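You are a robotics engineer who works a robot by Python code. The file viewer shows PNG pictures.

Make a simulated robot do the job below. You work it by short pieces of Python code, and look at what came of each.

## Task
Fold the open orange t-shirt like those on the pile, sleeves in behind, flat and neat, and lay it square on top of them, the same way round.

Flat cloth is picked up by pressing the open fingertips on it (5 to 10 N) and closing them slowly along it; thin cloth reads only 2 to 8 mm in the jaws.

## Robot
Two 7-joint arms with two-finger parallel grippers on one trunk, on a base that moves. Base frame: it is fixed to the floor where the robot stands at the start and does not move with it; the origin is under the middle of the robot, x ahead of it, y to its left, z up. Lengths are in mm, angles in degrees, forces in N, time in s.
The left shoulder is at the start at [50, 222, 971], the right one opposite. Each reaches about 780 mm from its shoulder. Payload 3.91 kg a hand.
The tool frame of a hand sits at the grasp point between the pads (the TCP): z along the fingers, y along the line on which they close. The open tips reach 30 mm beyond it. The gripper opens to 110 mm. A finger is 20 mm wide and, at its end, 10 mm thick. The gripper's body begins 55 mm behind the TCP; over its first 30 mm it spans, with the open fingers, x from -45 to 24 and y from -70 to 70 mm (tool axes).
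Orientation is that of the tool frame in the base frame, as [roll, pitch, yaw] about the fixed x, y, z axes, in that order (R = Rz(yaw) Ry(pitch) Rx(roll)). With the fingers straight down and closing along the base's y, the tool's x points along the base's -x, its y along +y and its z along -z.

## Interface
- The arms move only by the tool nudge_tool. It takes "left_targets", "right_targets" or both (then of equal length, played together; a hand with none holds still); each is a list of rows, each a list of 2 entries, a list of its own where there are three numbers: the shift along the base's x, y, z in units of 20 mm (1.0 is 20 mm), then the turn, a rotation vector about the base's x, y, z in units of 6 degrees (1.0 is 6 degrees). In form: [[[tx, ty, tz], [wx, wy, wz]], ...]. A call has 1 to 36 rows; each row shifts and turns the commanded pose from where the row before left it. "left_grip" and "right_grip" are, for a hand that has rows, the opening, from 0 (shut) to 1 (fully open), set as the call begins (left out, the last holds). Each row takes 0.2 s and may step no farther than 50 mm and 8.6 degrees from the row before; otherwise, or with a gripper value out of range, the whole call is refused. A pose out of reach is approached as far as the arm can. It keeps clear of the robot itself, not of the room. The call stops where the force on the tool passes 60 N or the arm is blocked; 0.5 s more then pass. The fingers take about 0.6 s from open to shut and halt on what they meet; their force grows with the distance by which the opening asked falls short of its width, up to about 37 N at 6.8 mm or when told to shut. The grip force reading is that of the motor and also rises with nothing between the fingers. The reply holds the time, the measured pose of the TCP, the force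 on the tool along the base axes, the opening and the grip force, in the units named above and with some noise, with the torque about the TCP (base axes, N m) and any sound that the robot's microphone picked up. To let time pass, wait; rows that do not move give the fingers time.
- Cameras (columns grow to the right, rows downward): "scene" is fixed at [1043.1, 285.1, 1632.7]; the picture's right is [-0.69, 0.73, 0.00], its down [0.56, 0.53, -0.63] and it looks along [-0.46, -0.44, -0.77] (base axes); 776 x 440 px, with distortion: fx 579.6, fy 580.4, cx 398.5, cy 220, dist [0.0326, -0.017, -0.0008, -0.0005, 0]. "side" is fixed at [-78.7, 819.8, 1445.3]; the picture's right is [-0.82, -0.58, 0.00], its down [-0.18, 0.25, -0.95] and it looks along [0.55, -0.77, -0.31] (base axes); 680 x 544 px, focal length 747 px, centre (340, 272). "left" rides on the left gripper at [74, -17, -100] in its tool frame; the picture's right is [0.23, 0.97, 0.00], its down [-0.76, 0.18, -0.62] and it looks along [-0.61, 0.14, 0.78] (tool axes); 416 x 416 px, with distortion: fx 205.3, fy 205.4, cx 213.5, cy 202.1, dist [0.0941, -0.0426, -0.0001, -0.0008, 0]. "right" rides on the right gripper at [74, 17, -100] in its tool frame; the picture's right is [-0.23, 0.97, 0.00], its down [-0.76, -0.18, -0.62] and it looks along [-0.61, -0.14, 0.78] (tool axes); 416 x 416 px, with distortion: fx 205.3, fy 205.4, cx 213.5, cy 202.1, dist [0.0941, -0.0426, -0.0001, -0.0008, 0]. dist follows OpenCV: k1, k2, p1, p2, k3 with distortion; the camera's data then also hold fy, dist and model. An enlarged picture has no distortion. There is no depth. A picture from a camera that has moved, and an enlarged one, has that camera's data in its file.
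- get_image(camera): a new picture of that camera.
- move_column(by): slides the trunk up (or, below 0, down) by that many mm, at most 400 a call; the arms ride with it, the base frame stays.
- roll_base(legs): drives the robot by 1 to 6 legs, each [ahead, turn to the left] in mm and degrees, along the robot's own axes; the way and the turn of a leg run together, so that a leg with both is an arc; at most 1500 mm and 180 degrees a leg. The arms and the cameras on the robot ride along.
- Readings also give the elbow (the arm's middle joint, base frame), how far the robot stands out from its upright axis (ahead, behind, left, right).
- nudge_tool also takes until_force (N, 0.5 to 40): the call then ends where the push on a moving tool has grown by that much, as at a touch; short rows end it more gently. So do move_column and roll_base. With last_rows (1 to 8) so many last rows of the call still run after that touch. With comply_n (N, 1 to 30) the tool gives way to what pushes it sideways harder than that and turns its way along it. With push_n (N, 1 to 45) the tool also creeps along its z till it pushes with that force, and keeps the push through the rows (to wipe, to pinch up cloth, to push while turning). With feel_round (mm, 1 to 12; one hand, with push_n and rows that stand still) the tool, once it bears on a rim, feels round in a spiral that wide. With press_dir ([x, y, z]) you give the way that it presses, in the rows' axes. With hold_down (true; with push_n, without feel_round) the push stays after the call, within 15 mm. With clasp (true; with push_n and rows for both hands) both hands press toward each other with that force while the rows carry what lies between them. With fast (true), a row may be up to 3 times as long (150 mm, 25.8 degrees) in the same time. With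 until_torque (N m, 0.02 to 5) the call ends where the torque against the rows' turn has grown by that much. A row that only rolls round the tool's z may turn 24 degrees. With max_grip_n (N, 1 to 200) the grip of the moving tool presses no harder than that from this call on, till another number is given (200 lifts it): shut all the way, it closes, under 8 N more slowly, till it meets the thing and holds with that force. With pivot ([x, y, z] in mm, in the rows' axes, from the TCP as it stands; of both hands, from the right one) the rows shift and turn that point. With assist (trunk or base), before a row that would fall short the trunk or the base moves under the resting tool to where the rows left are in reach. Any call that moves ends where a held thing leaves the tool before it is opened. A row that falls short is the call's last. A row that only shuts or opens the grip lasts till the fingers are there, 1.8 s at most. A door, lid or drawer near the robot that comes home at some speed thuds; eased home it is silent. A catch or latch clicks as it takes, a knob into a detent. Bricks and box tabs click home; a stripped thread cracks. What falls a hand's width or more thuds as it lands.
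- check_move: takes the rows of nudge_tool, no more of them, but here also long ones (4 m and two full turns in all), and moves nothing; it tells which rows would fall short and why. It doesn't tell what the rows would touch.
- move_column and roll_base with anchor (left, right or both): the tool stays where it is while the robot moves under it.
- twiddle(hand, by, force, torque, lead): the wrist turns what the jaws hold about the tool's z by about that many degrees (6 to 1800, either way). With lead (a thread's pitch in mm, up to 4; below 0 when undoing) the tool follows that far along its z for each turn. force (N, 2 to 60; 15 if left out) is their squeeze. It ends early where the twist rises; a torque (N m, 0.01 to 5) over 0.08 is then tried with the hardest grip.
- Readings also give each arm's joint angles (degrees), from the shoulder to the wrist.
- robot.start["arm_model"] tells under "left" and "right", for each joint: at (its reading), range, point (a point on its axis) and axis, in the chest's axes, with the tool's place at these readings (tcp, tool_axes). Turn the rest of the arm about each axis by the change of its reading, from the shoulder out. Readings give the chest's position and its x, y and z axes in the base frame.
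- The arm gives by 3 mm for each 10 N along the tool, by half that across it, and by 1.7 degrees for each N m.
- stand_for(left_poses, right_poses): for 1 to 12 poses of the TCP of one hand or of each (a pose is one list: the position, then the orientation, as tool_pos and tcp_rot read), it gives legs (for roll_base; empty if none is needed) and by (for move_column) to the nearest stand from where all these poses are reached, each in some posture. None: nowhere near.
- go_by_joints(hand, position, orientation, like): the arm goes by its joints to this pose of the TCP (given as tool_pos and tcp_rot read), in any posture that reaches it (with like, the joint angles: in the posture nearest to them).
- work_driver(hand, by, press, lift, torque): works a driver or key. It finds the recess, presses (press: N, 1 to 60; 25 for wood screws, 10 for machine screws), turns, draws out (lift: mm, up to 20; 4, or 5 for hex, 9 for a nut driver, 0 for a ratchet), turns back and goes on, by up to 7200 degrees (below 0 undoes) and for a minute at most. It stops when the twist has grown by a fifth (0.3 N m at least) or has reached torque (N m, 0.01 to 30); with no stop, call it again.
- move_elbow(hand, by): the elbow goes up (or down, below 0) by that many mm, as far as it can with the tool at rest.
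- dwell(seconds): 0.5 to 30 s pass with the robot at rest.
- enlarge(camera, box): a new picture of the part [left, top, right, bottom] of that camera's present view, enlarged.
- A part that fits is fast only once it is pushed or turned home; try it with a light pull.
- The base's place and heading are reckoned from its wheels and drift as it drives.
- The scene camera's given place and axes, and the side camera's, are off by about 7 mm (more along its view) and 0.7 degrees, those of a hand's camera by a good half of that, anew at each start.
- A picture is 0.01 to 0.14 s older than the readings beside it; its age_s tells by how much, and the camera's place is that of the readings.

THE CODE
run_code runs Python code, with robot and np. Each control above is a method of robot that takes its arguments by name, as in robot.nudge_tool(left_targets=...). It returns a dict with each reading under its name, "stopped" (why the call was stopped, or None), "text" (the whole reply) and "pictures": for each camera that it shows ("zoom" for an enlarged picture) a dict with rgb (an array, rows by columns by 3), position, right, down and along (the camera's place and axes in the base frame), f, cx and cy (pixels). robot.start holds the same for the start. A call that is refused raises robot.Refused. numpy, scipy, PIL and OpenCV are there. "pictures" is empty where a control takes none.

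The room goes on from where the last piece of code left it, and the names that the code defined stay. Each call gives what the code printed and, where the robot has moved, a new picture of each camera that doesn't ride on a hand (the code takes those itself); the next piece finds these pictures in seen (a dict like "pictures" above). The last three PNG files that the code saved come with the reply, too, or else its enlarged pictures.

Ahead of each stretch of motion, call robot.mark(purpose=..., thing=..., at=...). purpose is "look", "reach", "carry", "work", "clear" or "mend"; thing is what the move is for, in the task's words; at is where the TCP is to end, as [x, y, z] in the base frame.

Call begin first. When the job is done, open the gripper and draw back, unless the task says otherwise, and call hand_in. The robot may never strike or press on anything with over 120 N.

Request:
begin()

```text
The code runs in /workdir/runs/start0.
time: 0.0
left_tool_pos: [396.2, 77.7, 1131.9]
left_tcp_rot: [180.0, 0.0, -180.0]
left_force: [0.0, 0.0, 0.0]
left_moment: [0.0, 0.0, 0.0]
left_opening: 109.9
left_grasp_force: 0.1
left_joint angles: [151.5, 11.7, -119.9, 65.6, 148.5, -106.2, 46.0]
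left_elbow: [200.0, 266.0, 1225.0]
right_tool_pos: [312.1, -139.0, 1083.5]
right_tcp_rot: [179.9, 0.0, 179.9]
right_force: [0.0, 0.0, 0.0]
right_moment: [0.0, 0.0, 0.0]
right_opening: 109.9
right_grasp_force: 0.1
right_joint angles: [155.0, 34.6, -111.0, 99.5, -36.2, 101.6, -119.5]
right_elbow: [164.0, -376.0, 1199.0]
trunk travel left (down, up): [-213.0, 270.0]
robot x, y, heading: [-2.9, 3.8, -0.1]
stands out: [440.0, 290.0, 340.0, 440.0]
chest position: [0.0, 0.0, 970.8]
chest axes: [[1.0, 0.0, 0.0], [0.0, 1.0, 0.0], [0.0, 0.0, 1.0]]
at 0 s; pictures: scene, side
```

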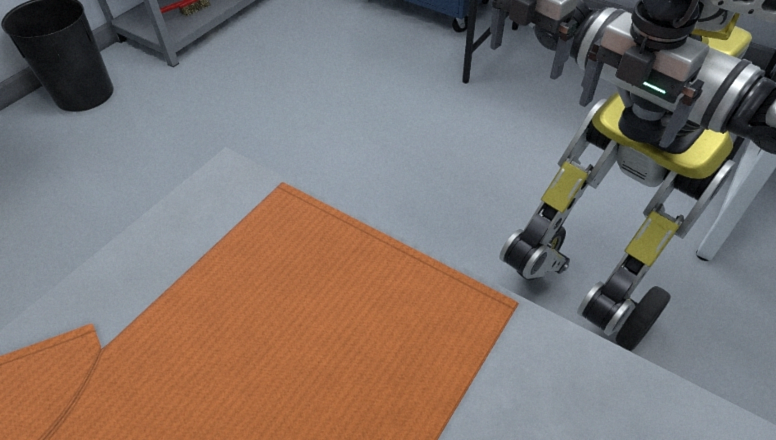

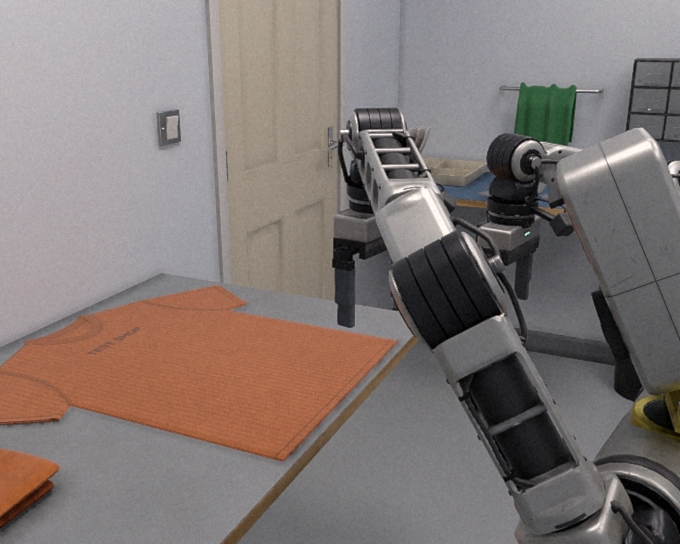

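```python
from PIL import Image
import cv2, json
print(robot.start.keys())
for k,v in robot.start.items():
    if k not in('pictures','text'): print(k, v)
P={}
for c in ['left','right']:
    r=robot.get_image(camera=c)
    p=r['pictures'][c]; P[c]=p
    print({k:v for k,v in p.items() if k!='rgb'})
    Image.fromarray(p['rgb']).resize((832,832),Image.LANCZOS).save(c+'.png')
for c,p in robot.start['pictures'].items():
    print(c,{k:v for k,v in p.items() if k!='rgb'})
```

```text
dict_keys(['stopped', 'text', 'time', 'left_tool_pos', 'left_tcp_rot', 'left_force', 'left_moment', 'left_opening', 'left_grasp_force', 'left_joint angles', 'left_elbow', 'right_tool_pos', 'right_tcp_rot', 'right_force', 'right_moment', 'right_opening', 'right_grasp_force', 'right_joint angles', 'right_elbow', 'trunk travel left (down, up)', 'robot x, y, heading', 'stands out', 'chest position', 'chest axes', 'pictures', 'arm_model'])
stopped None
time 0.0
left_tool_pos [396.2, 77.7, 1131.9]
left_tcp_rot [180.0, 0.0, -180.0]
left_force [0.0, 0.0, 0.0]
left_moment [0.0, 0.0, 0.0]
left_opening 109.9
left_grasp_force 0.1
left_joint angles [151.5, 11.7, -119.9, 65.6, 148.5, -106.2, 46.0]
left_elbow [200.0, 266.0, 1225.0]
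right_tool_pos [312.1, -139.0, 1083.5]
right_tcp_rot [179.9, 0.0, 179.9]
right_force [0.0, 0.0, 0.0]
right_moment [0.0, 0.0, 0.0]
right_opening 109.9
right_grasp_force 0.1
right_joint angles [155.0, 34.6, -111.0, 99.5, -36.2, 101.6, -119.5]
right_elbow [164.0, -376.0, 1199.0]
trunk travel left (down, up) [-213.0, 270.0]
robot x, y, heading [-2.9, 3.8, -0.1]
stands out [440.0, 290.0, 340.0, 440.0]
chest position [0.0, 0.0, 970.8]
chest axes [[1.0, 0.0, 0.0], [0.0, 1.0, 0.0], [0.0, 0.0, 1.0]]
arm_model {'left': {'at': [151.48, 11.71, -119.89, 65.65, 148.46, -106.19, 45.95], 'range': [[-66.0, 170.0], [-23.0, 147.0], [-147.0, 147.0], [2.0, 144.0], [-164.0, 164.0], [-115.0, 115.0], [-172.0, 172.0]], 'point': [[50.0, 157.8, 0.0], [50.0, 222.2, 0.0], [91.7, 240.4, 76.8], [199.6, 265.7, 254.4], [265.4, 212.8, 296.4], [396.3, 77.7, 351.0], [396.2, 77.7, 296.0]], 'axis': [[0.0, -1.0, 0.0], [-0.8786, 0.0, 0.4775], [-0.4675, -0.203, -0.8604], [0.7135, 0.488, -0.5028], [-0.6683, 0.6897, -0.2789], [-0.7183, -0.6957, 0.0006], [0.0004, 0.0004, 1.0]], 'slides': [False, False, False, False, False, False, False], 'tcp': [396.2, 77.7, 161.0], 'tool_axes': [[-1.0, -0.0007, 0.0004], [-0.0007, 1.0, -0.0004], [-0.0004, -0.0004, -1.0]]}, 'right': {'at': [155.05, 34.65, -110.95, 99.54, -36.15, 101.57, -119.49], 'range': [[-66.0, 170.0], [-23.0, 147.0], [-147.0, 147.0], [2.0, 144.0], [-164.0, 164.0], [-115.0, 115.0], [-172.0, 172.0]], 'point': [[50.0, -157.8, 0.0], [50.0, -222.2, 0.0], [81.0, -273.0, 66.6], [164.2, -376.1, 228.6], [217.4, -306.2, 263.0], [312.0, -139.4, 302.7], [312.0, -139.3, 247.7]], 'axis': [[0.0, -1.0, 0.0], [0.9067, 0.0, -0.4219], [0.347, -0.5685, 0.7459], [-0.761, 0.2942, 0.5783], [0.4831, 0.8519, 0.2023], [-0.8699, 0.4931, 0.0007], [0.0003, 0.002, -1.0]], 'slides': [False,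 False, False, False, False, False, False], 'tcp': [312.1, -139.0, 112.7], 'tool_axes': [[-1.0, 0.0009, -0.0003], [0.0009, 1.0, 0.002], [0.0003, 0.002, -1.0]]}}
{'position': array([ 322.9,   60.6, 1232.4]), 'right': array([-0.2296,  0.9733,  0.0012]), 'down': array([0.7623, 0.1791, 0.6219]), 'along': array([ 0.6051,  0.1438, -0.7831]), 'f': 205.3, 'cx': 213.5, 'cy': 202.1, 'fy': 205.4, 'dist': array([ 0.0941, -0.0426, -0.0001, -0.0008,  0.    ]), 'model': 'radial', 'age_s': 0.05}
{'position': array([ 238.9, -122.7, 1183.8]), 'right': array([0.2262, 0.974 , 0.0026]), 'down': array([ 0.7625, -0.1787,  0.6219]), 'along': array([ 0.6062, -0.1387, -0.7832]), 'f': 205.3, 'cx': 213.5, 'cy': 202.1, 'fy': 205.4, 'dist': array([ 0.0941, -0.0426, -0.0001, -0.0008,  0.    ]), 'model': 'radial', 'age_s': 0.022}
scene {'position': array([1043.1,  285.1, 1632.7]), 'right': array([-0.6886,  0.7251,  0.    ]), 'down': array([ 0.5602,  0.532 , -0.6349]), 'along': array([-0.4604, -0.4372, -0.7726]), 'f': 579.6, 'cx': 398.5, 'cy': 220.0, 'fy': 580.4, 'dist': array([ 0.0326, -0.017 , -0.0008, -0.0005,  0.    ]), 'model': 'radial', 'age_s': 0.082}
right {'position': array([ 238.9, -122.7, 1183.8]), 'right': array([0.2262, 0.974 , 0.0026]), 'down': array([ 0.7625, -0.1787,  0.6219]), 'along': array([ 0.6062, -0.1387, -0.7832]), 'f': 205.3, 'cx': 213.5, 'cy': 202.1, 'fy': 205.4, 'dist': array([ 0.0941, -0.0426, -0.0001, -0.0008,  0.    ]), 'model': 'radial', 'age_s': 0.022}
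left {'position': array([ 322.9,   60.6, 1232.4]), 'right': array([-0.2296,  0.9733,  0.0012]), 'down': array([0.7623, 0.1791, 0.6219]), 'along': array([ 0.6051,  0.1438, -0.7831]), 'f': 205.3, 'cx': 213.5, 'cy': 202.1, 'fy': 205.4, 'dist': array([ 0.0941, -0.0426, -0.0001, -0.0008,  0.    ]), 'model': 'radial', 'age_s': 0.05}
side {'position': array([ -78.7,  819.8, 1445.3]), 'right': array([-0.8154, -0.5788,  0.    ]), 'down': array([-0.1805,  0.2542, -0.9502]), 'along': array([ 0.55  , -0.7748, -0.3118]), 'f': 747.3, 'cx': 340.0, 'cy': 272.0, 'age_s': 0.094}
at 0 s; pictures: left.png, right.png
```

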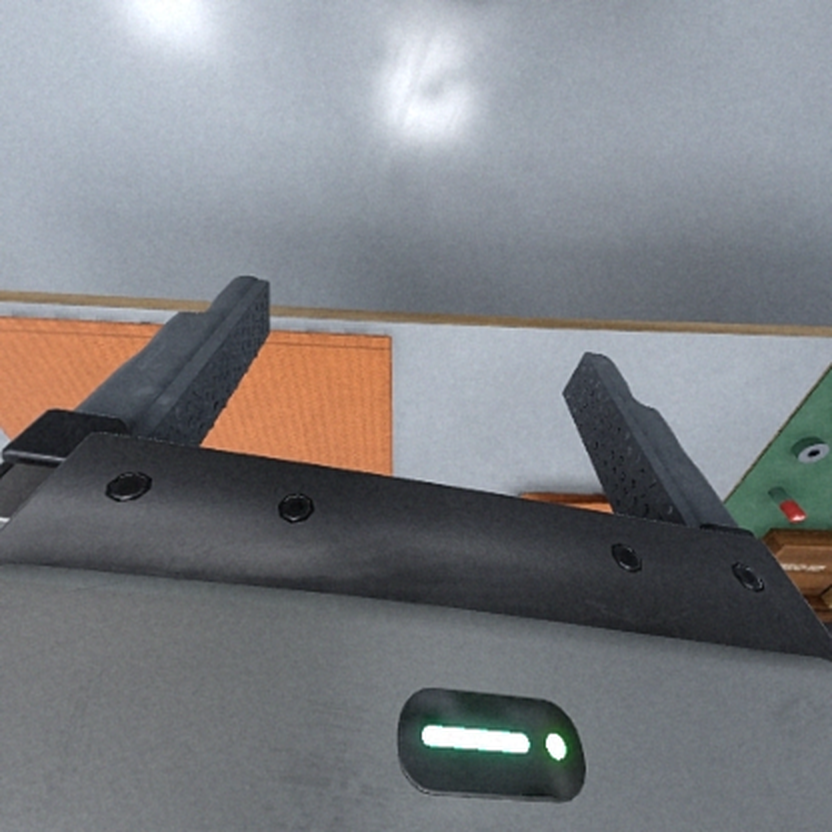

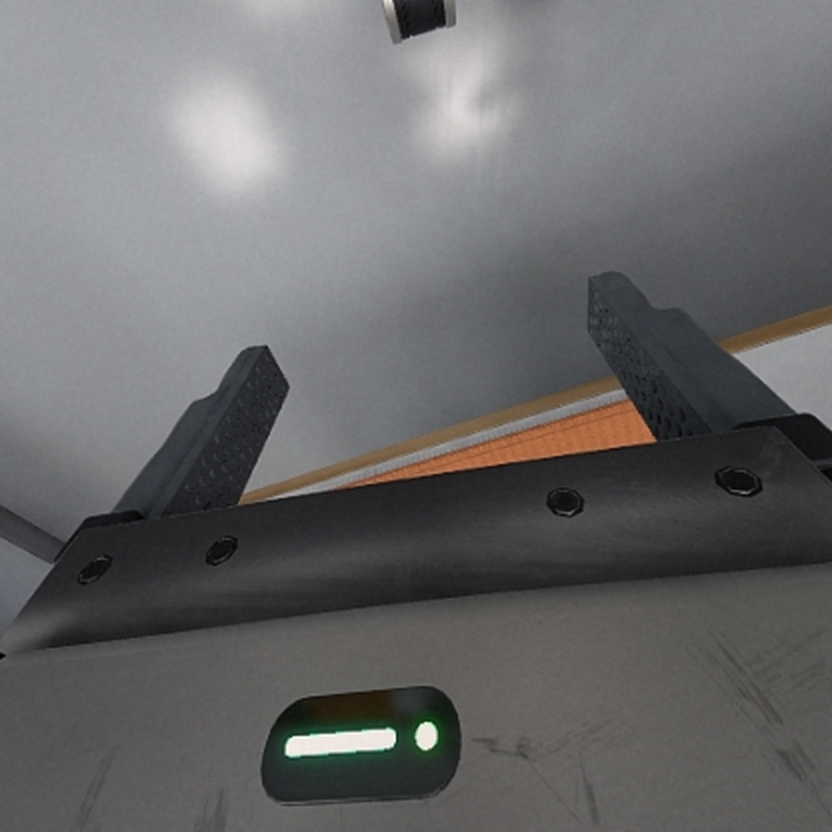

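```python
r=robot.enlarge(camera='side',box=[0,260,240,544]); p=r['pictures']['zoom']; print({k:v for k,v in p.items() if k!='rgb'},p['rgb'].shape); Image.fromarray(p['rgb']).save('a.png')
r=robot.enlarge(camera='side',box=[0,250,440,500]); p=r['pictures']['zoom']; Image.fromarray(p['rgb']).save('b.png');print({k:v for k,v in p.items() if k!='rgb'},p['rgb'].shape)
```

```text
{'position': array([ -78.7,  819.8, 1445.3]), 'right': array([-0.8154, -0.5788,  0.    ]), 'down': array([-0.1805,  0.2542, -0.9502]), 'along': array([ 0.55  , -0.7748, -0.3118]), 'f': 1431.5, 'cx': 651.3, 'cy': 23.0, 'age_s': 0.094} (544, 680, 3)
{'position': array([ -78.7,  819.8, 1445.3]), 'right': array([-0.8154, -0.5788,  0.    ]), 'down': array([-0.1805,  0.2542, -0.9502]), 'along': array([ 0.55  , -0.7748, -0.3118]), 'f': 1154.9, 'cx': 525.5, 'cy': 123.6, 'age_s': 0.094} (544, 680, 3)
at 0 s; pictures: a.png, b.png
```

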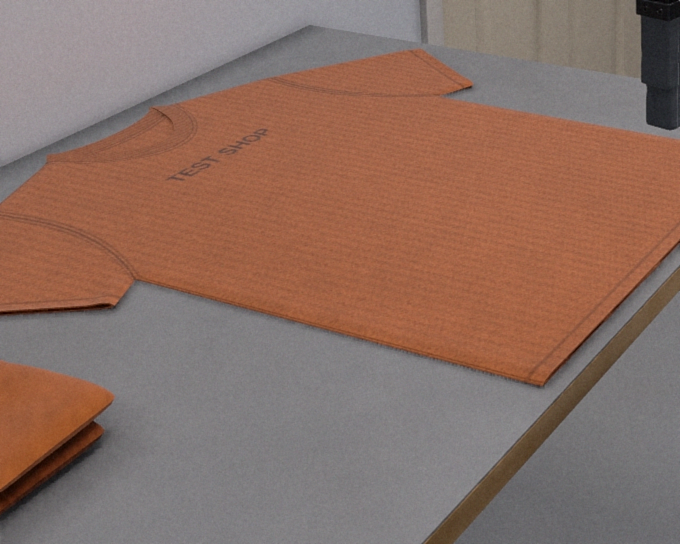

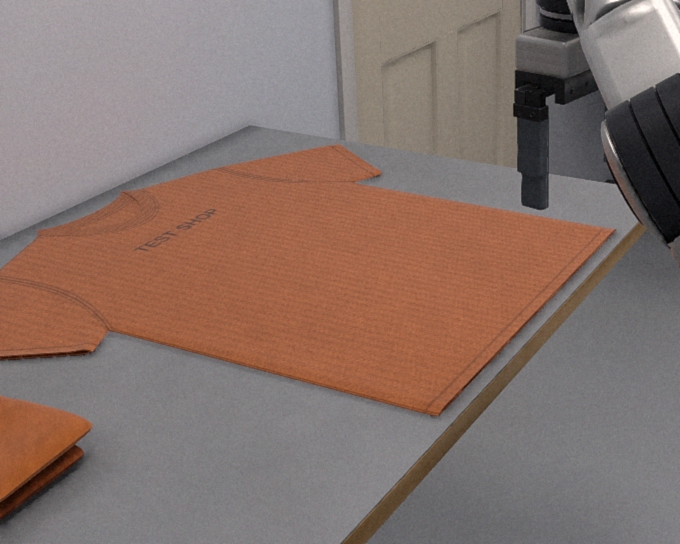

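```python
def ray(p,u,v):
    fx=p['f']; fy=p.get('fy',fx)
    K=np.array([[fx,0,p['cx']],[0,fy,p['cy']],[0,0,1.]])
    d=np.array(p.get('dist',np.zeros(5)),float)
    n=cv2.undistortPoints(np.array([[[u,v]]],float),K,d)[0,0]
    r=n[0]*np.array(p['right'])+n[1]*np.array(p['down'])+np.array(p['along'])
    return np.array(p['position'],float), r/np.linalg.norm(r)
def onz(p,u,v,z):
    o,r=ray(p,u,v); return o+r*(z-o[2])/r[2]
def tri(obs):
    A=np.zeros((3,3));b=np.zeros(3);rs=[]
    for p,u,v in obs:
        o,r=ray(p,u,v);M=np.eye(3)-np.outer(r,r);A+=M;b+=M@o;rs.append((o,M))
    X=np.linalg.solve(A,b)
    return X.round(1),[round(float(np.linalg.norm(M@(X-o))),1) for o,M in rs]
def proj(p,X):
    X=np.asarray(X,float).reshape(-1,3)-np.array(p['position'])
    c=np.stack([X@np.array(p['right']),X@np.array(p['down']),X@np.array(p['along'])],1)
    x=c[:,0]/c[:,2];y=c[:,1]/c[:,2]
    d=np.array(p.get('dist',np.zeros(5)),float)
    r2=x*x+y*y;k=1+d[0]*r2+d[1]*r2*r2+d[4]*r2**3
    xd=x*k+2*d[2]*x*y+d[3]*(r2+2*x*x);yd=y*k+d[2]*(r2+2*y*y)+2*d[3]*x*y
    u=p['f']*xd+p['cx'];v=p.get('fy',p['f'])*yd+p['cy']
    bad=(c[:,2]<=0)|(r2>(2.2 if 'dist' in p else 50))
    u[bad]=-1e4;v[bad]=-1e4
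    return np.stack([u,v],1)
def ortho(p,z,xr,yr,s=1.0,grid=100):
    # picture: up = +x, left = +y
    xs=np.arange(xr[1],xr[0],-s); ys=np.arange(yr[1],yr[0],-s)
    X,Y=np.meshgrid(xs,ys,indexing='ij')
    uv=proj(p,np.stack([X.ravel(),Y.ravel(),np.full(X.size,z)],1)).astype(np.float32)
    im=cv2.remap(p['rgb'],uv[:,0].reshape(X.shape),uv[:,1].reshape(X.shape),cv2.INTER_CUBIC)
    im=np.ascontiguousarray(im)
    if grid:
        ov=im.copy()
        for x in range(int(np.ceil(xr[0]/grid))*grid,int(xr[1])+1,grid):
            r=int(round((xr[1]-x)/s)); cv2.line(ov,(0,r),(im.shape[1],r),(0,255,255),1); cv2.putText(im,str(x),(2,r-2),0,0.4,(255,255,0),1); cv2.putText(ov,str(x),(2,r-2),0,0.4,(255,255,0),1)
        for y in range(int(np.ceil(yr[0]/grid))*grid,int(yr[1])+1,grid):
            c=int(round((yr[1]-y)/s)); cv2.line(ov,(c,0),(c,im.shape[0]),(0,255,255),1); cv2.putText(im,str(y),(c+2,12),0,0.4,(255,255,0),1); cv2.putText(ov,str(y),(c+2,12),0,0.4,(255,255,0),1)
        im=cv2.addWeighted(im,0.7,ov,0.3,0)
    return im
S0=robot.start['pictures']
sc,sd=S0['scene'],S0['side']
print(tri([(sc,282,183),(sd,397,340)]))
print(tri([(sc,518,304),(sd,283,460),(P['left'],195.5,168)]))
print(tri([(sc,93,324),(sd,247,303)]))
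```

```text
(array([ 646.6, -397.3,  830.4]), [5.8, 5.8])
(array([553.7,  79.1, 826.6]), [9.1, 5.2, 5.5])
(array([1039.2, -373.9,  833.4]), [6.8, 6.8])
at 0 s; pictures: none, as the robot has not moved
```

```python
Z=830
a=ortho(sd,Z,(400,1500),(-700,900),2); b=ortho(sc,Z,(400,1500),(-700,900),2); c=ortho(P['left'],Z,(400,1500),(-700,900),2)
Image.fromarray(a).save('a.png');Image.fromarray(b).save('b.png');Image.fromarray(c).save('c.png')
```

```text
at 0 s; pictures: a.png, b.png, c.png
```

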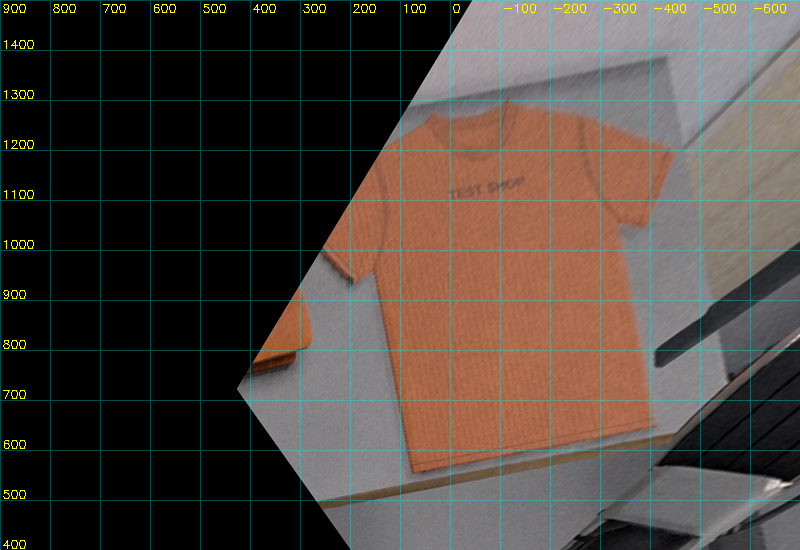

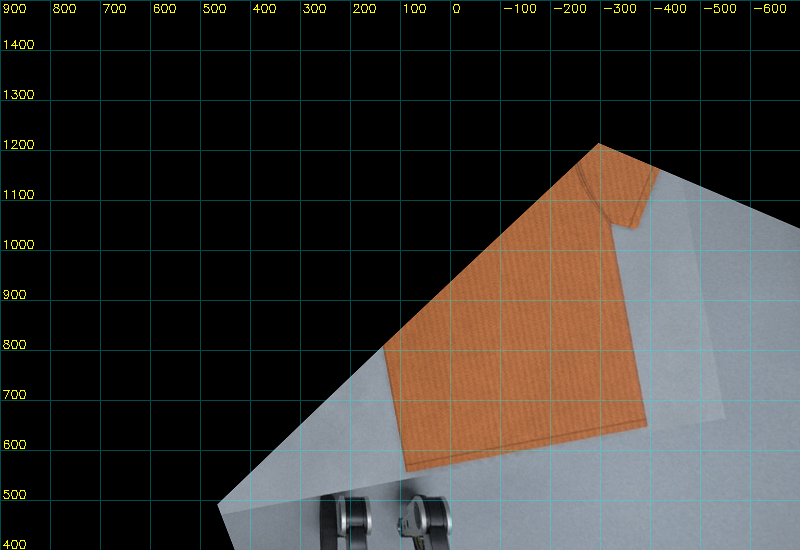

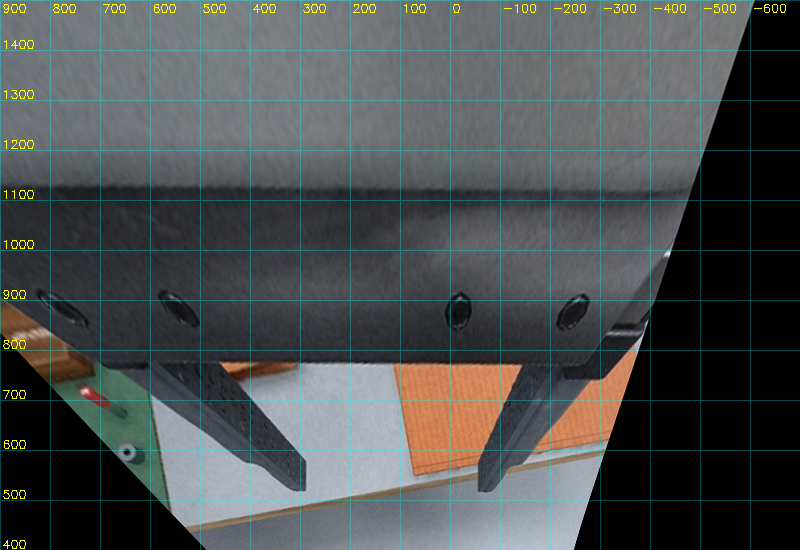

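```python
r=robot.enlarge(camera='scene',box=[440,0,776,380]); p=r['pictures']['zoom']; Image.fromarray(p['rgb']).resize((1164,660),Image.LANCZOS).save('a.png')
for uv in [(628,349),(530,280),(705,260),(467,82),(172,64),(80,108)]:
    print(uv,onz(sc,*uv,0).round())
Image.fromarray(ortho(sc,0,(-1200,1300),(-2200,600),3.5,grid=200)).save('b.png')
r=robot.enlarge(camera='side',box=[0,420,120,544]); p=r['pictures']['zoom']; Image.fromarray(p['rgb']).save('c.png')
```

```text
(628, 349) [-44. 225.   0.]
(530, 280) [ -45. -140.    0.]
(705, 260) [-524.  245.    0.]
(467, 82) [-727. -969.    0.]
(172, 64) [  116. -2043.     0.]
(80, 108) [  560. -2054.     0.]
at 0 s; pictures: a.png, b.png, c.png
```

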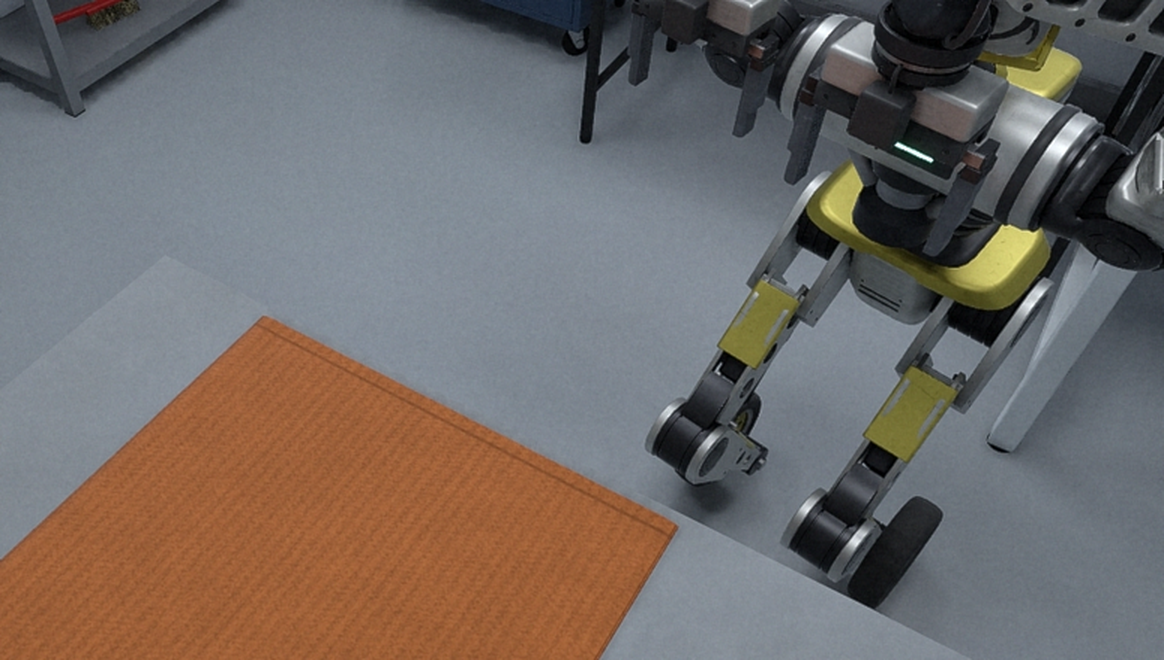

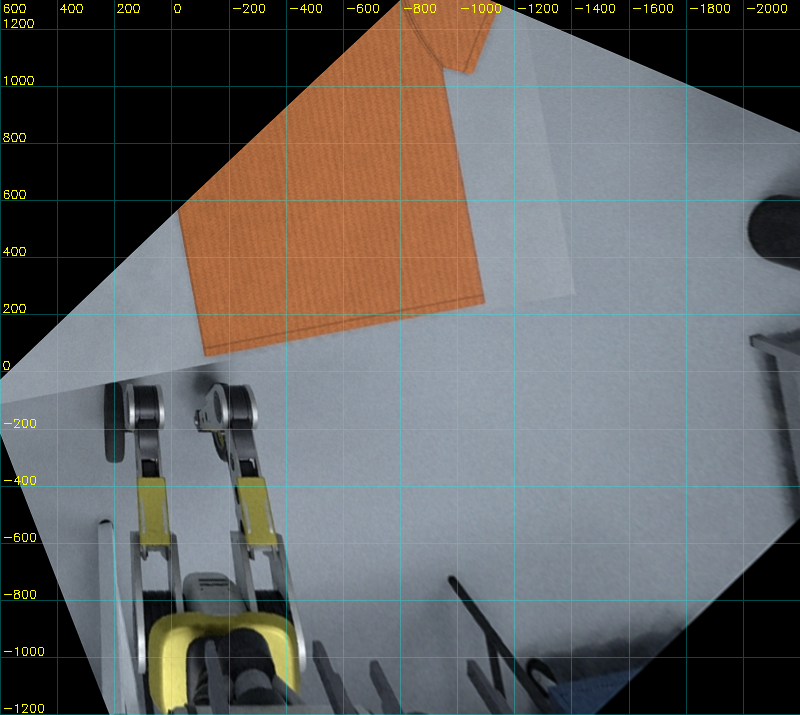

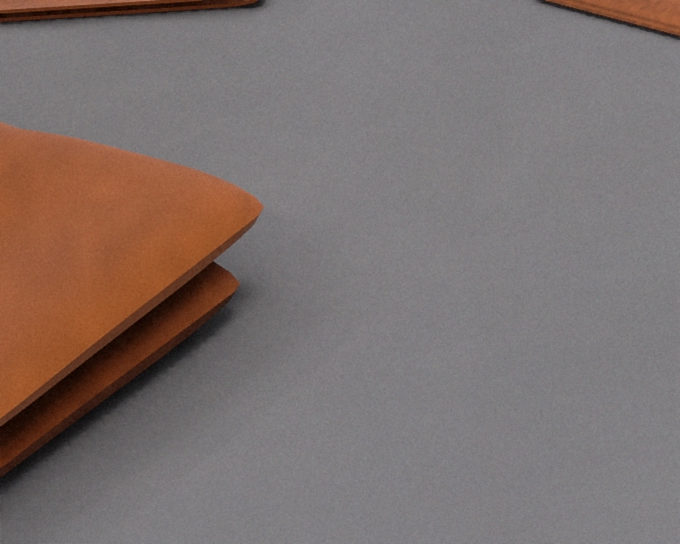

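```python
from scipy.spatial.transform import Rotation as Rot, Slerp
from scipy.optimize import least_squares
AM=robot.start['arm_model']
def fk(h,q,full=False):
    m=AM[h];R=np.eye(3);t=np.zeros(3);pts=[]
    for i in range(7):
        a=np.array(m['axis'][i]);a=a/np.linalg.norm(a);p=np.array(m['point'][i])
        pts.append(R@p+t)
        Ri=Rot.from_rotvec(a*np.radians(q[i]-m['at'][i])).as_matrix()
        t=R@(p-Ri@p)+t;R=R@Ri
    T=R@np.array(m['tcp'])+t;A=R@np.array(m['tool_axes']).T
    return (T,A,np.array(pts)) if full else (T,A)
for h in ['left','right']:
    T,A,pts=fk(h,AM[h]['at'],True)
    print(h,np.linalg.norm(pts[3]-pts[1]),np.linalg.norm(pts[5]-pts[3]),np.linalg.norm(T-pts[5]))
def eul(e): return Rot.from_euler('xyz',e,degrees=True)
def toeul(R): return R.as_euler('xyz',degrees=True)
DOWN=eul([180,0,180])
def Rz(a): return Rot.from_euler('z',a,degrees=True)
def Ry(a): return Rot.from_euler('y',a,degrees=True)
def Rx(a): return Rot.from_euler('x',a,degrees=True)
st=robot.start
def pose(h): return np.array(st[h+'_tool_pos'],float), eul(st[h+'_tcp_rot'])
def rowsto(p0,R0,p1,R1):
    return [list(map(float,(p1-p0)/20)),list(map(float,np.degrees((R1*R0.inv()).as_rotvec())/6))]
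p0,R0=pose('left')
for tgt in [(560,380,1250),(520,380,1300),(600,380,1200)]:
    r=robot.check_move(left_targets=[rowsto(p0,R0,np.array(tgt),Rz(10)*Ry(-10)*DOWN)])
    print(tgt,r['text'])
```

```text
left 298.31488397329423 288.73248864649787 190.00002631578766
right 298.30321821931454 288.7257175937052 190.00044736789437
(560, 380, 1250) left hand would fall short: row 1 (row 1: joint 3, 6 at its end (1 is at the shoulder); short by 194.0 mm and 7.0 degrees; the last pose is in reach with the trunk moved by 250.0 mm; with assist the robot looks for a place from which the rows are in reach)
(520, 380, 1300) left hand would fall short: row 1 (row 1: joint 3, 6 at its end (1 is at the shoulder); short by 226.0 mm and 8.0 degrees; the last pose is in reach with the trunk moved by 250.0 mm; with assist the robot looks for a place from which the rows are in reach)
(600, 380, 1200) left hand would fall short: row 1 (row 1: joint 3, 6 at its end (1 is at the shoulder); short by 175.0 mm and 6.0 degrees; the last pose is in reach with the trunk moved by 200.0 mm; with assist the robot looks for a place from which the rows are in reach)
at 0 s; pictures: scene, side
```

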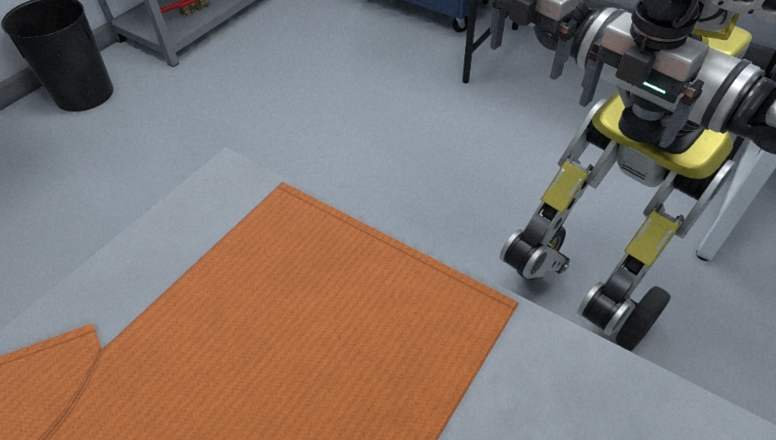

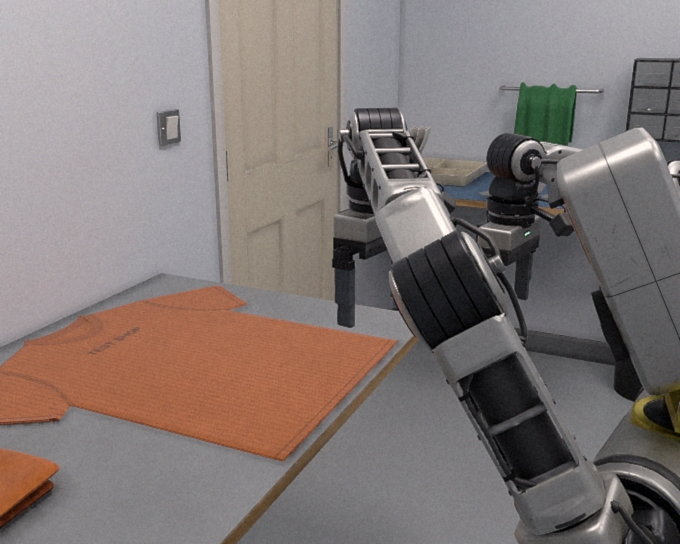

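```python
robot.mark(purpose='reach',thing='open orange t-shirt',at=[396,78,1362])
st=robot.move_column(by=230); print(st['text'])
def snap(c):
    return robot.get_image(camera=c)['pictures'][c]
def zoom(c,box):
    return robot.enlarge(camera=c,box=[float(b) for b in box])['pictures']['zoom']
L1=snap('left');R1=snap('right')
Image.fromarray(L1['rgb']).resize((832,832),Image.LANCZOS).save('a.png')
Image.fromarray(ortho(L1,Z,(400,1500),(-700,1100),2)).save('b.png')
```

```text
time: 3.4
left_tool_pos: [396.0, 77.9, 1361.2]
left_tcp_rot: [180.0, -0.1, -180.0]
left_force: [0.2, -2.1, -1.4]
left_moment: [0.28, 0.23, 0.05]
left_opening: 109.9
left_grasp_force: 0.0
left_joint angles: [151.5, 11.9, -119.8, 66.0, 148.4, -106.1, 46.1]
left_elbow: [200.0, 266.0, 1455.0]
right_tool_pos: [312.2, -138.9, 1313.1]
right_tcp_rot: [179.9, 0.0, 179.9]
right_force: [-1.3, 0.0, -1.0]
right_moment: [0.13, -0.23, 0.26]
right_opening: 109.9
right_grasp_force: 0.1
right_joint angles: [155.0, 34.7, -110.9, 99.7, -36.2, 101.5, -119.4]
right_elbow: [164.0, -376.0, 1429.0]
trunk travel left (down, up): [-443.0, 40.0]
robot x, y, heading: [-2.9, 3.8, -0.1]
stands out: [440.0, 290.0, 340.0, 440.0]
chest position: [0.1, -0.0, 1201.1]
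chest axes: [[1.0, 0.0, -0.0001], [0.0, 1.0, 0.0], [0.0001, 0.0, 1.0]]
at 3 s; pictures: scene, side, a.png, b.png
```

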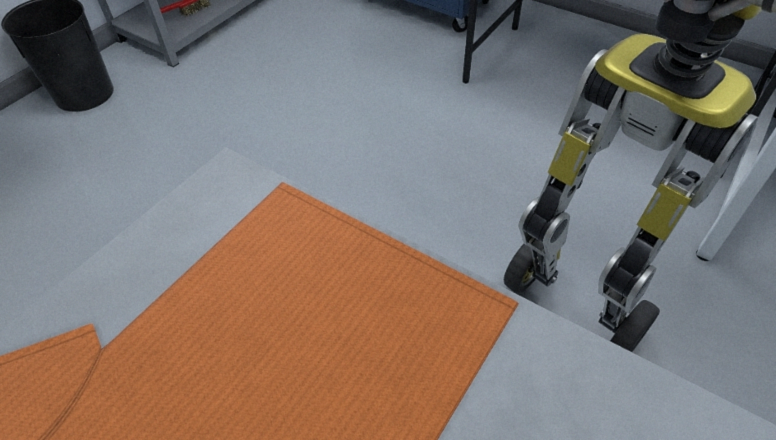

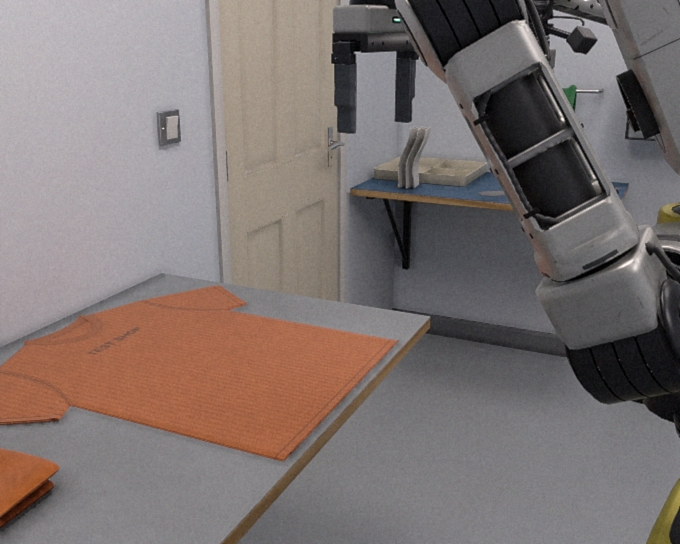

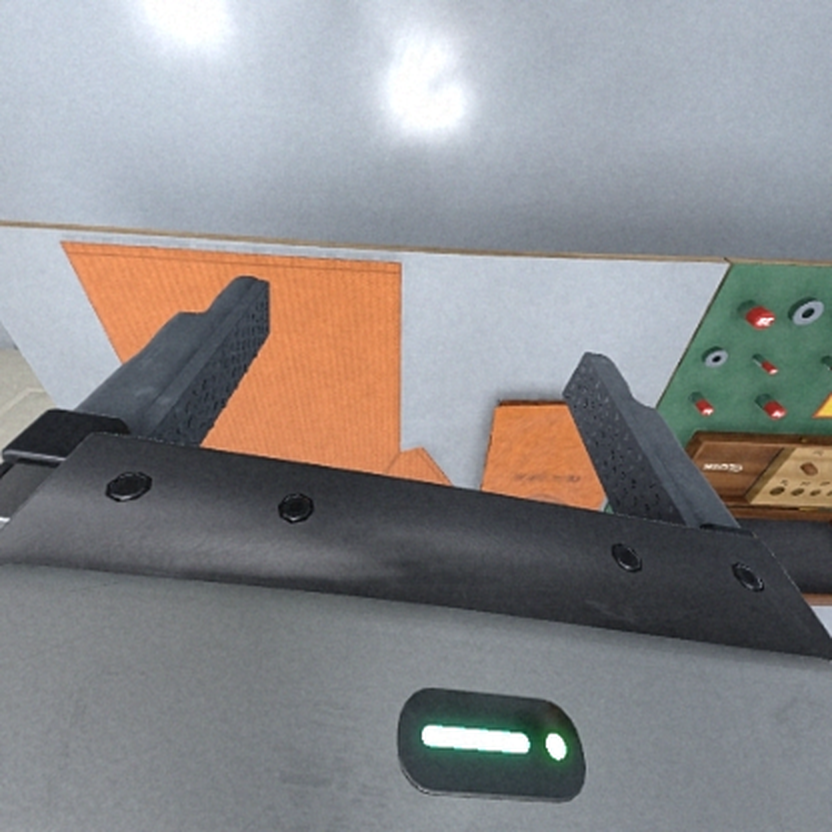

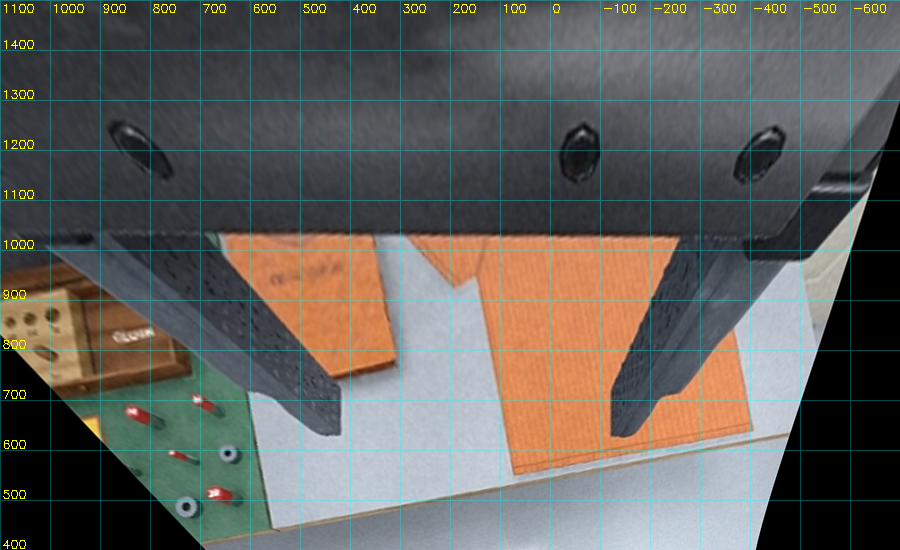

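```python
zp=zoom('left',[230,185,320,275]); Image.fromarray(zp['rgb']).resize((832,832),Image.LANCZOS).save('a.png')
Image.fromarray(ortho(zp,Z+35,(650,1150),(200,700),0.7,grid=50)).save('b.png')
zs=zoom('side',[0,270,260,440]); Image.fromarray(ortho(zs,Z,(850,1400),(-550,350),1,grid=50)).save('c.png')
```

```text
at 3 s; pictures: a.png, b.png, c.png
```

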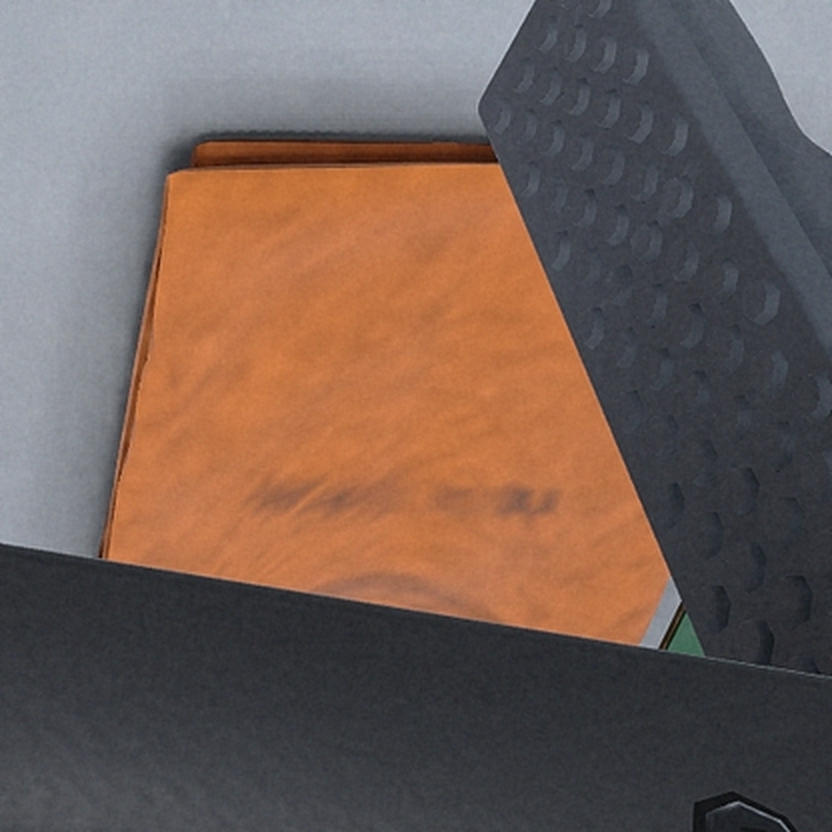

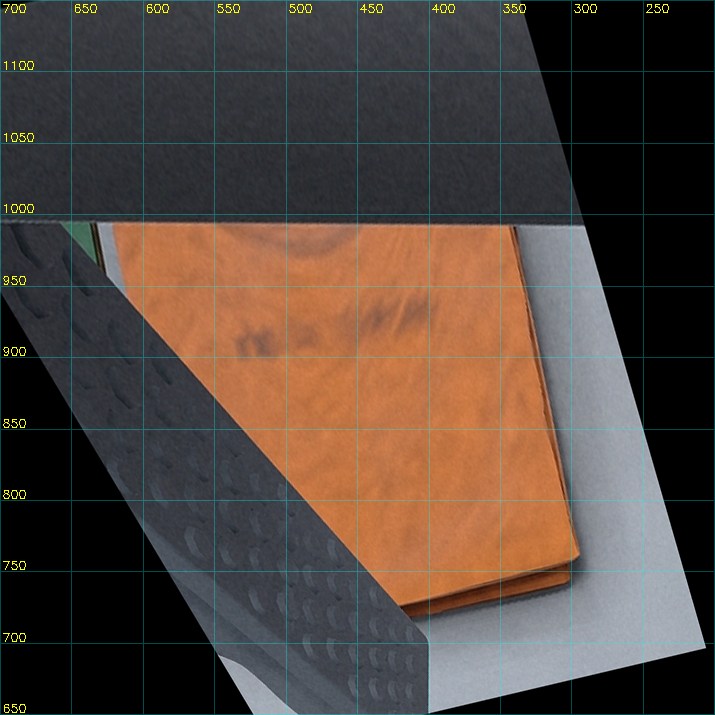

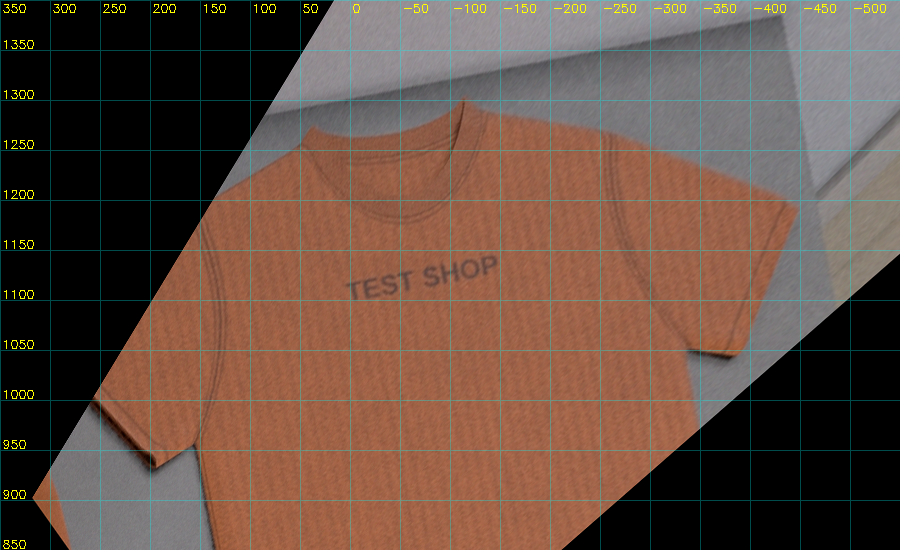

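```python
import time
TH=np.radians(10.7); EU=np.array([np.cos(TH),np.sin(TH),0]); EV=np.array([-np.sin(TH),np.cos(TH),0]); U0=552.
def T2B(u,v,z=0): return (u+U0)*EU+v*EV+np.array([0,0,z])
def B2T(X): X=np.asarray(X,float); return np.array([X@EU-U0,X@EV,X[2]])
def orthoT(p,z,ur,vr,s=1.0,grid=100):
    us=np.arange(ur[1],ur[0],-s); vs=np.arange(vr[1],vr[0],-s)
    U,V=np.meshgrid(us,vs,indexing='ij')
    X=(U.ravel()[:,None]+U0)*EU+V.ravel()[:,None]*EV+np.array([0,0,z])
    uv=proj(p,X).astype(np.float32)
    im=np.ascontiguousarray(cv2.remap(p['rgb'],uv[:,0].reshape(U.shape),uv[:,1].reshape(U.shape),cv2.INTER_CUBIC))
    if grid:
        ov=im.copy()
        for x in range(int(np.ceil(ur[0]/grid))*grid,int(ur[1])+1,grid):
            r=int(round((ur[1]-x)/s)); cv2.line(ov,(0,r),(im.shape[1],r),(0,255,255),1)
            for I in(im,ov): cv2.putText(I,str(x),(2,r-2),0,0.4,(255,255,0),1)
        for y in range(int(np.ceil(vr[0]/grid))*grid,int(vr[1])+1,grid):
            c=int(round((vr[1]-y)/s)); cv2.line(ov,(c,0),(c,im.shape[0]),(0,255,255),1)
            for I in(im,ov): cv2.putText(I,str(y),(c+2,12),0,0.4,(255,255,0),1)
        im=cv2.addWeighted(im,0.7,ov,0.3,0)
    return im
zs2=zoom('side',[0,220,440,544])
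Image.fromarray(orthoT(zs2,Z,(-60,800),(-720,250),1,50)).save('a.png')
zh=zoom('scene',[500,0,776,360]); Image.fromarray(zh['rgb']).resize((1552,880),Image.LANCZOS).save('b.png')
zl=zoom('left',[0,60,416,300]); Image.fromarray(orthoT(zl,Z,(-60,600),(-720,550),1.2,50)).save('c.png')
def onplane(p,u,v,n,d):
    o,r=ray(p,u,v); return o+r*(d-o@n)/(r@n)
for nm,uv in [('switch',(168,127)),('door frame',(215,200)),('handle',(331,146)),('door right',(343,200))]:
    print(nm,B2T(onplane(sd,*uv,EU,U0+748)).round())
for nm,uv in [('vent',(643,124)),('plate front',(660,92))]:
    print(nm,onplane(sc,*uv,np.array([0,1,0]),0).round())
print('vent0',onplane(sc,635,165,np.array([0,1,0]),0).round())
```

```text
switch [ 748. -777. 1198.]
door frame [ 748. -972.  964.]
handle [  748. -1765.  1013.]
door right [  748. -1876.   780.]
vent [-45.   0. 768.]
plate front [-69.   0. 843.]
vent0 [-129.    0.  579.]
at 3 s; pictures: a.png, b.png, c.png
```

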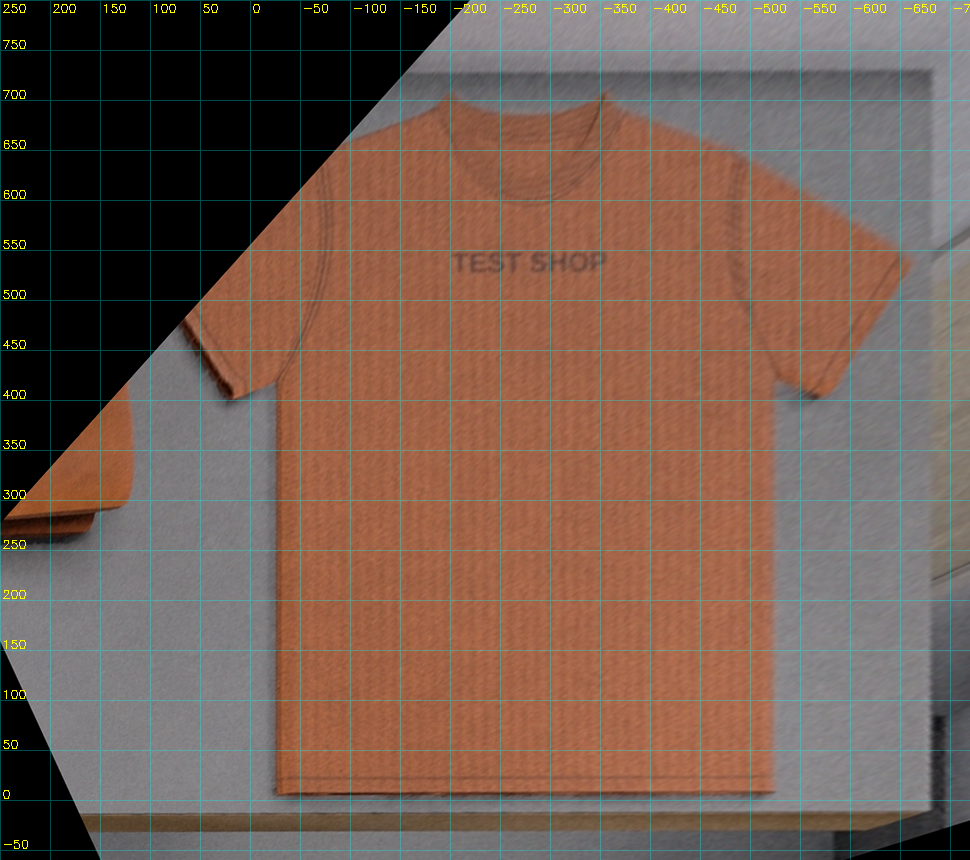

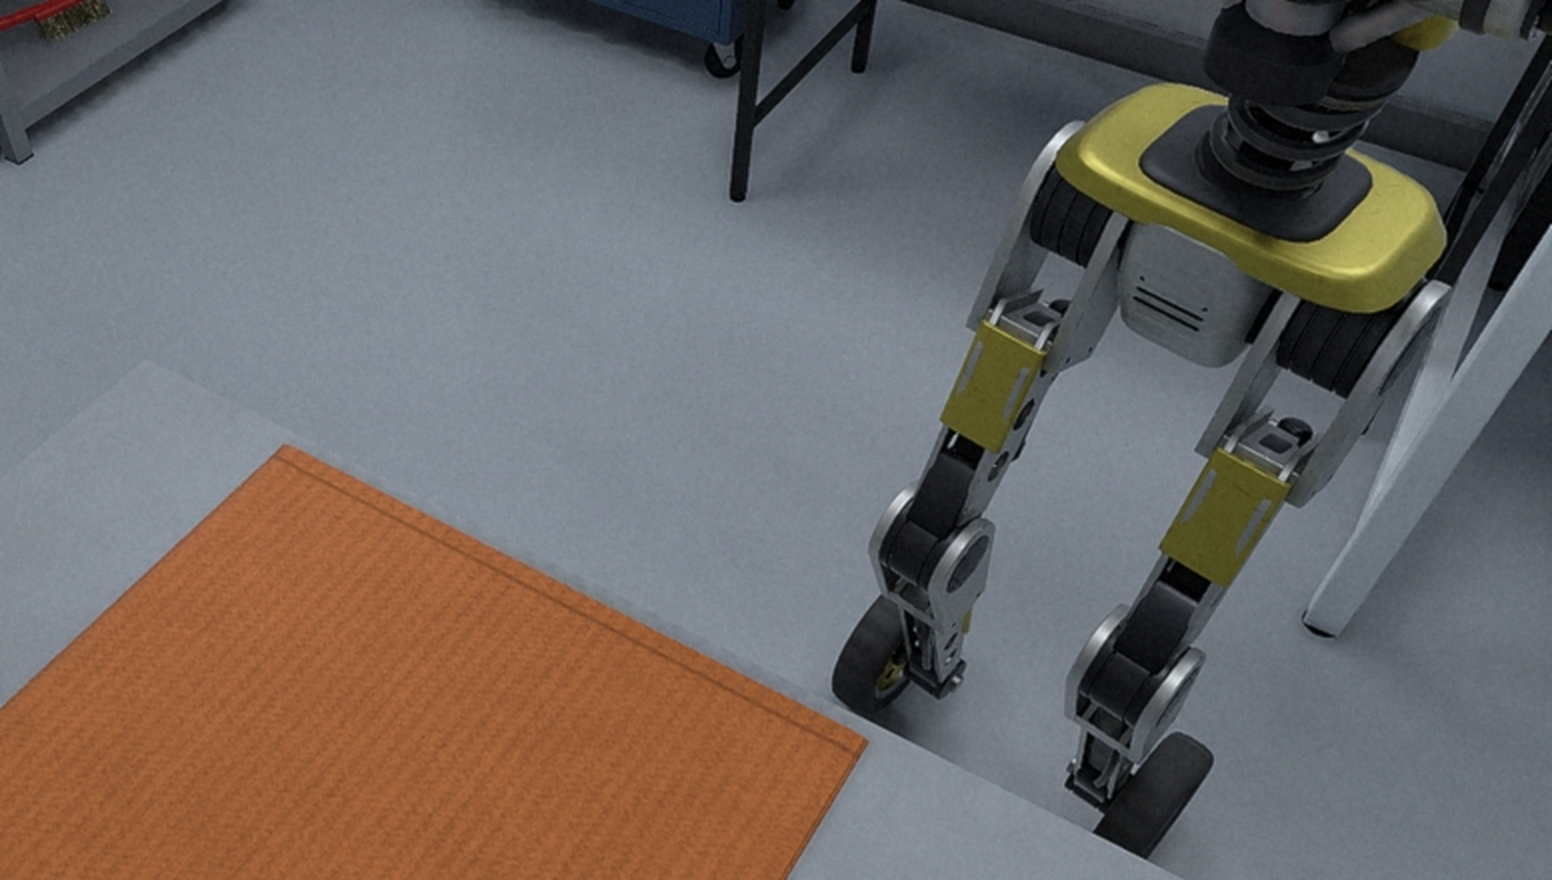

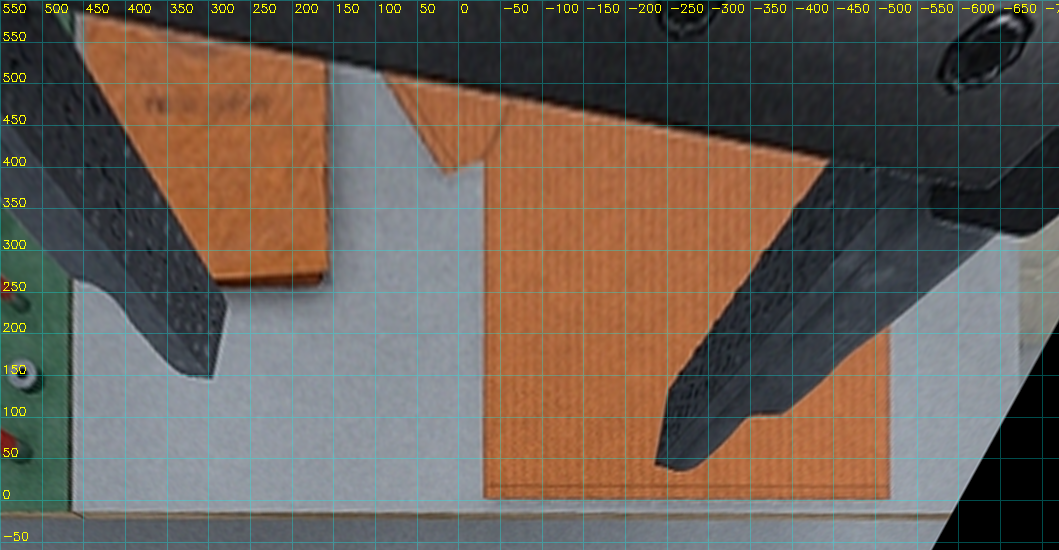

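```python
sc1=snap('scene')
def crop(p,box,k):
    im=Image.fromarray(p['rgb']).crop(box); return im.resize((im.width*k,im.height*k),Image.LANCZOS)
a=crop(sc,(490,0,776,360),3); b=crop(sc1,(490,0,776,360),3)
W=Image.new('RGB',(a.width*2,a.height)); W.paste(a,(0,0)); W.paste(b,(a.width,0)); W.save('a.png')
for nm,uv in [('vent',(1168,305)),('plate front',(1200,225)),('waist',(1262,190))]:
    print(nm,onplane(zh,uv[0]/2,uv[1]/2,np.array([0,1,0]),0).round())
for y in (100,120,140):
    print('knee',onplane(zh,1120/2,690/2,np.array([0,1,0]),y).round(),onplane(zh,915/2,550/2,np.array([0,1,0]),-y).round())
```

```text
vent [-31.   0. 777.]
plate front [-26.   0. 868.]
waist [-173.    0.  824.]
knee [-141.  100.  139.] [ 122. -100.  480.]
knee [-13. 120. 301.] [  74. -120.  421.]
knee [115. 140. 462.] [  26. -140.  361.]
at 3 s; pictures: a.png
```

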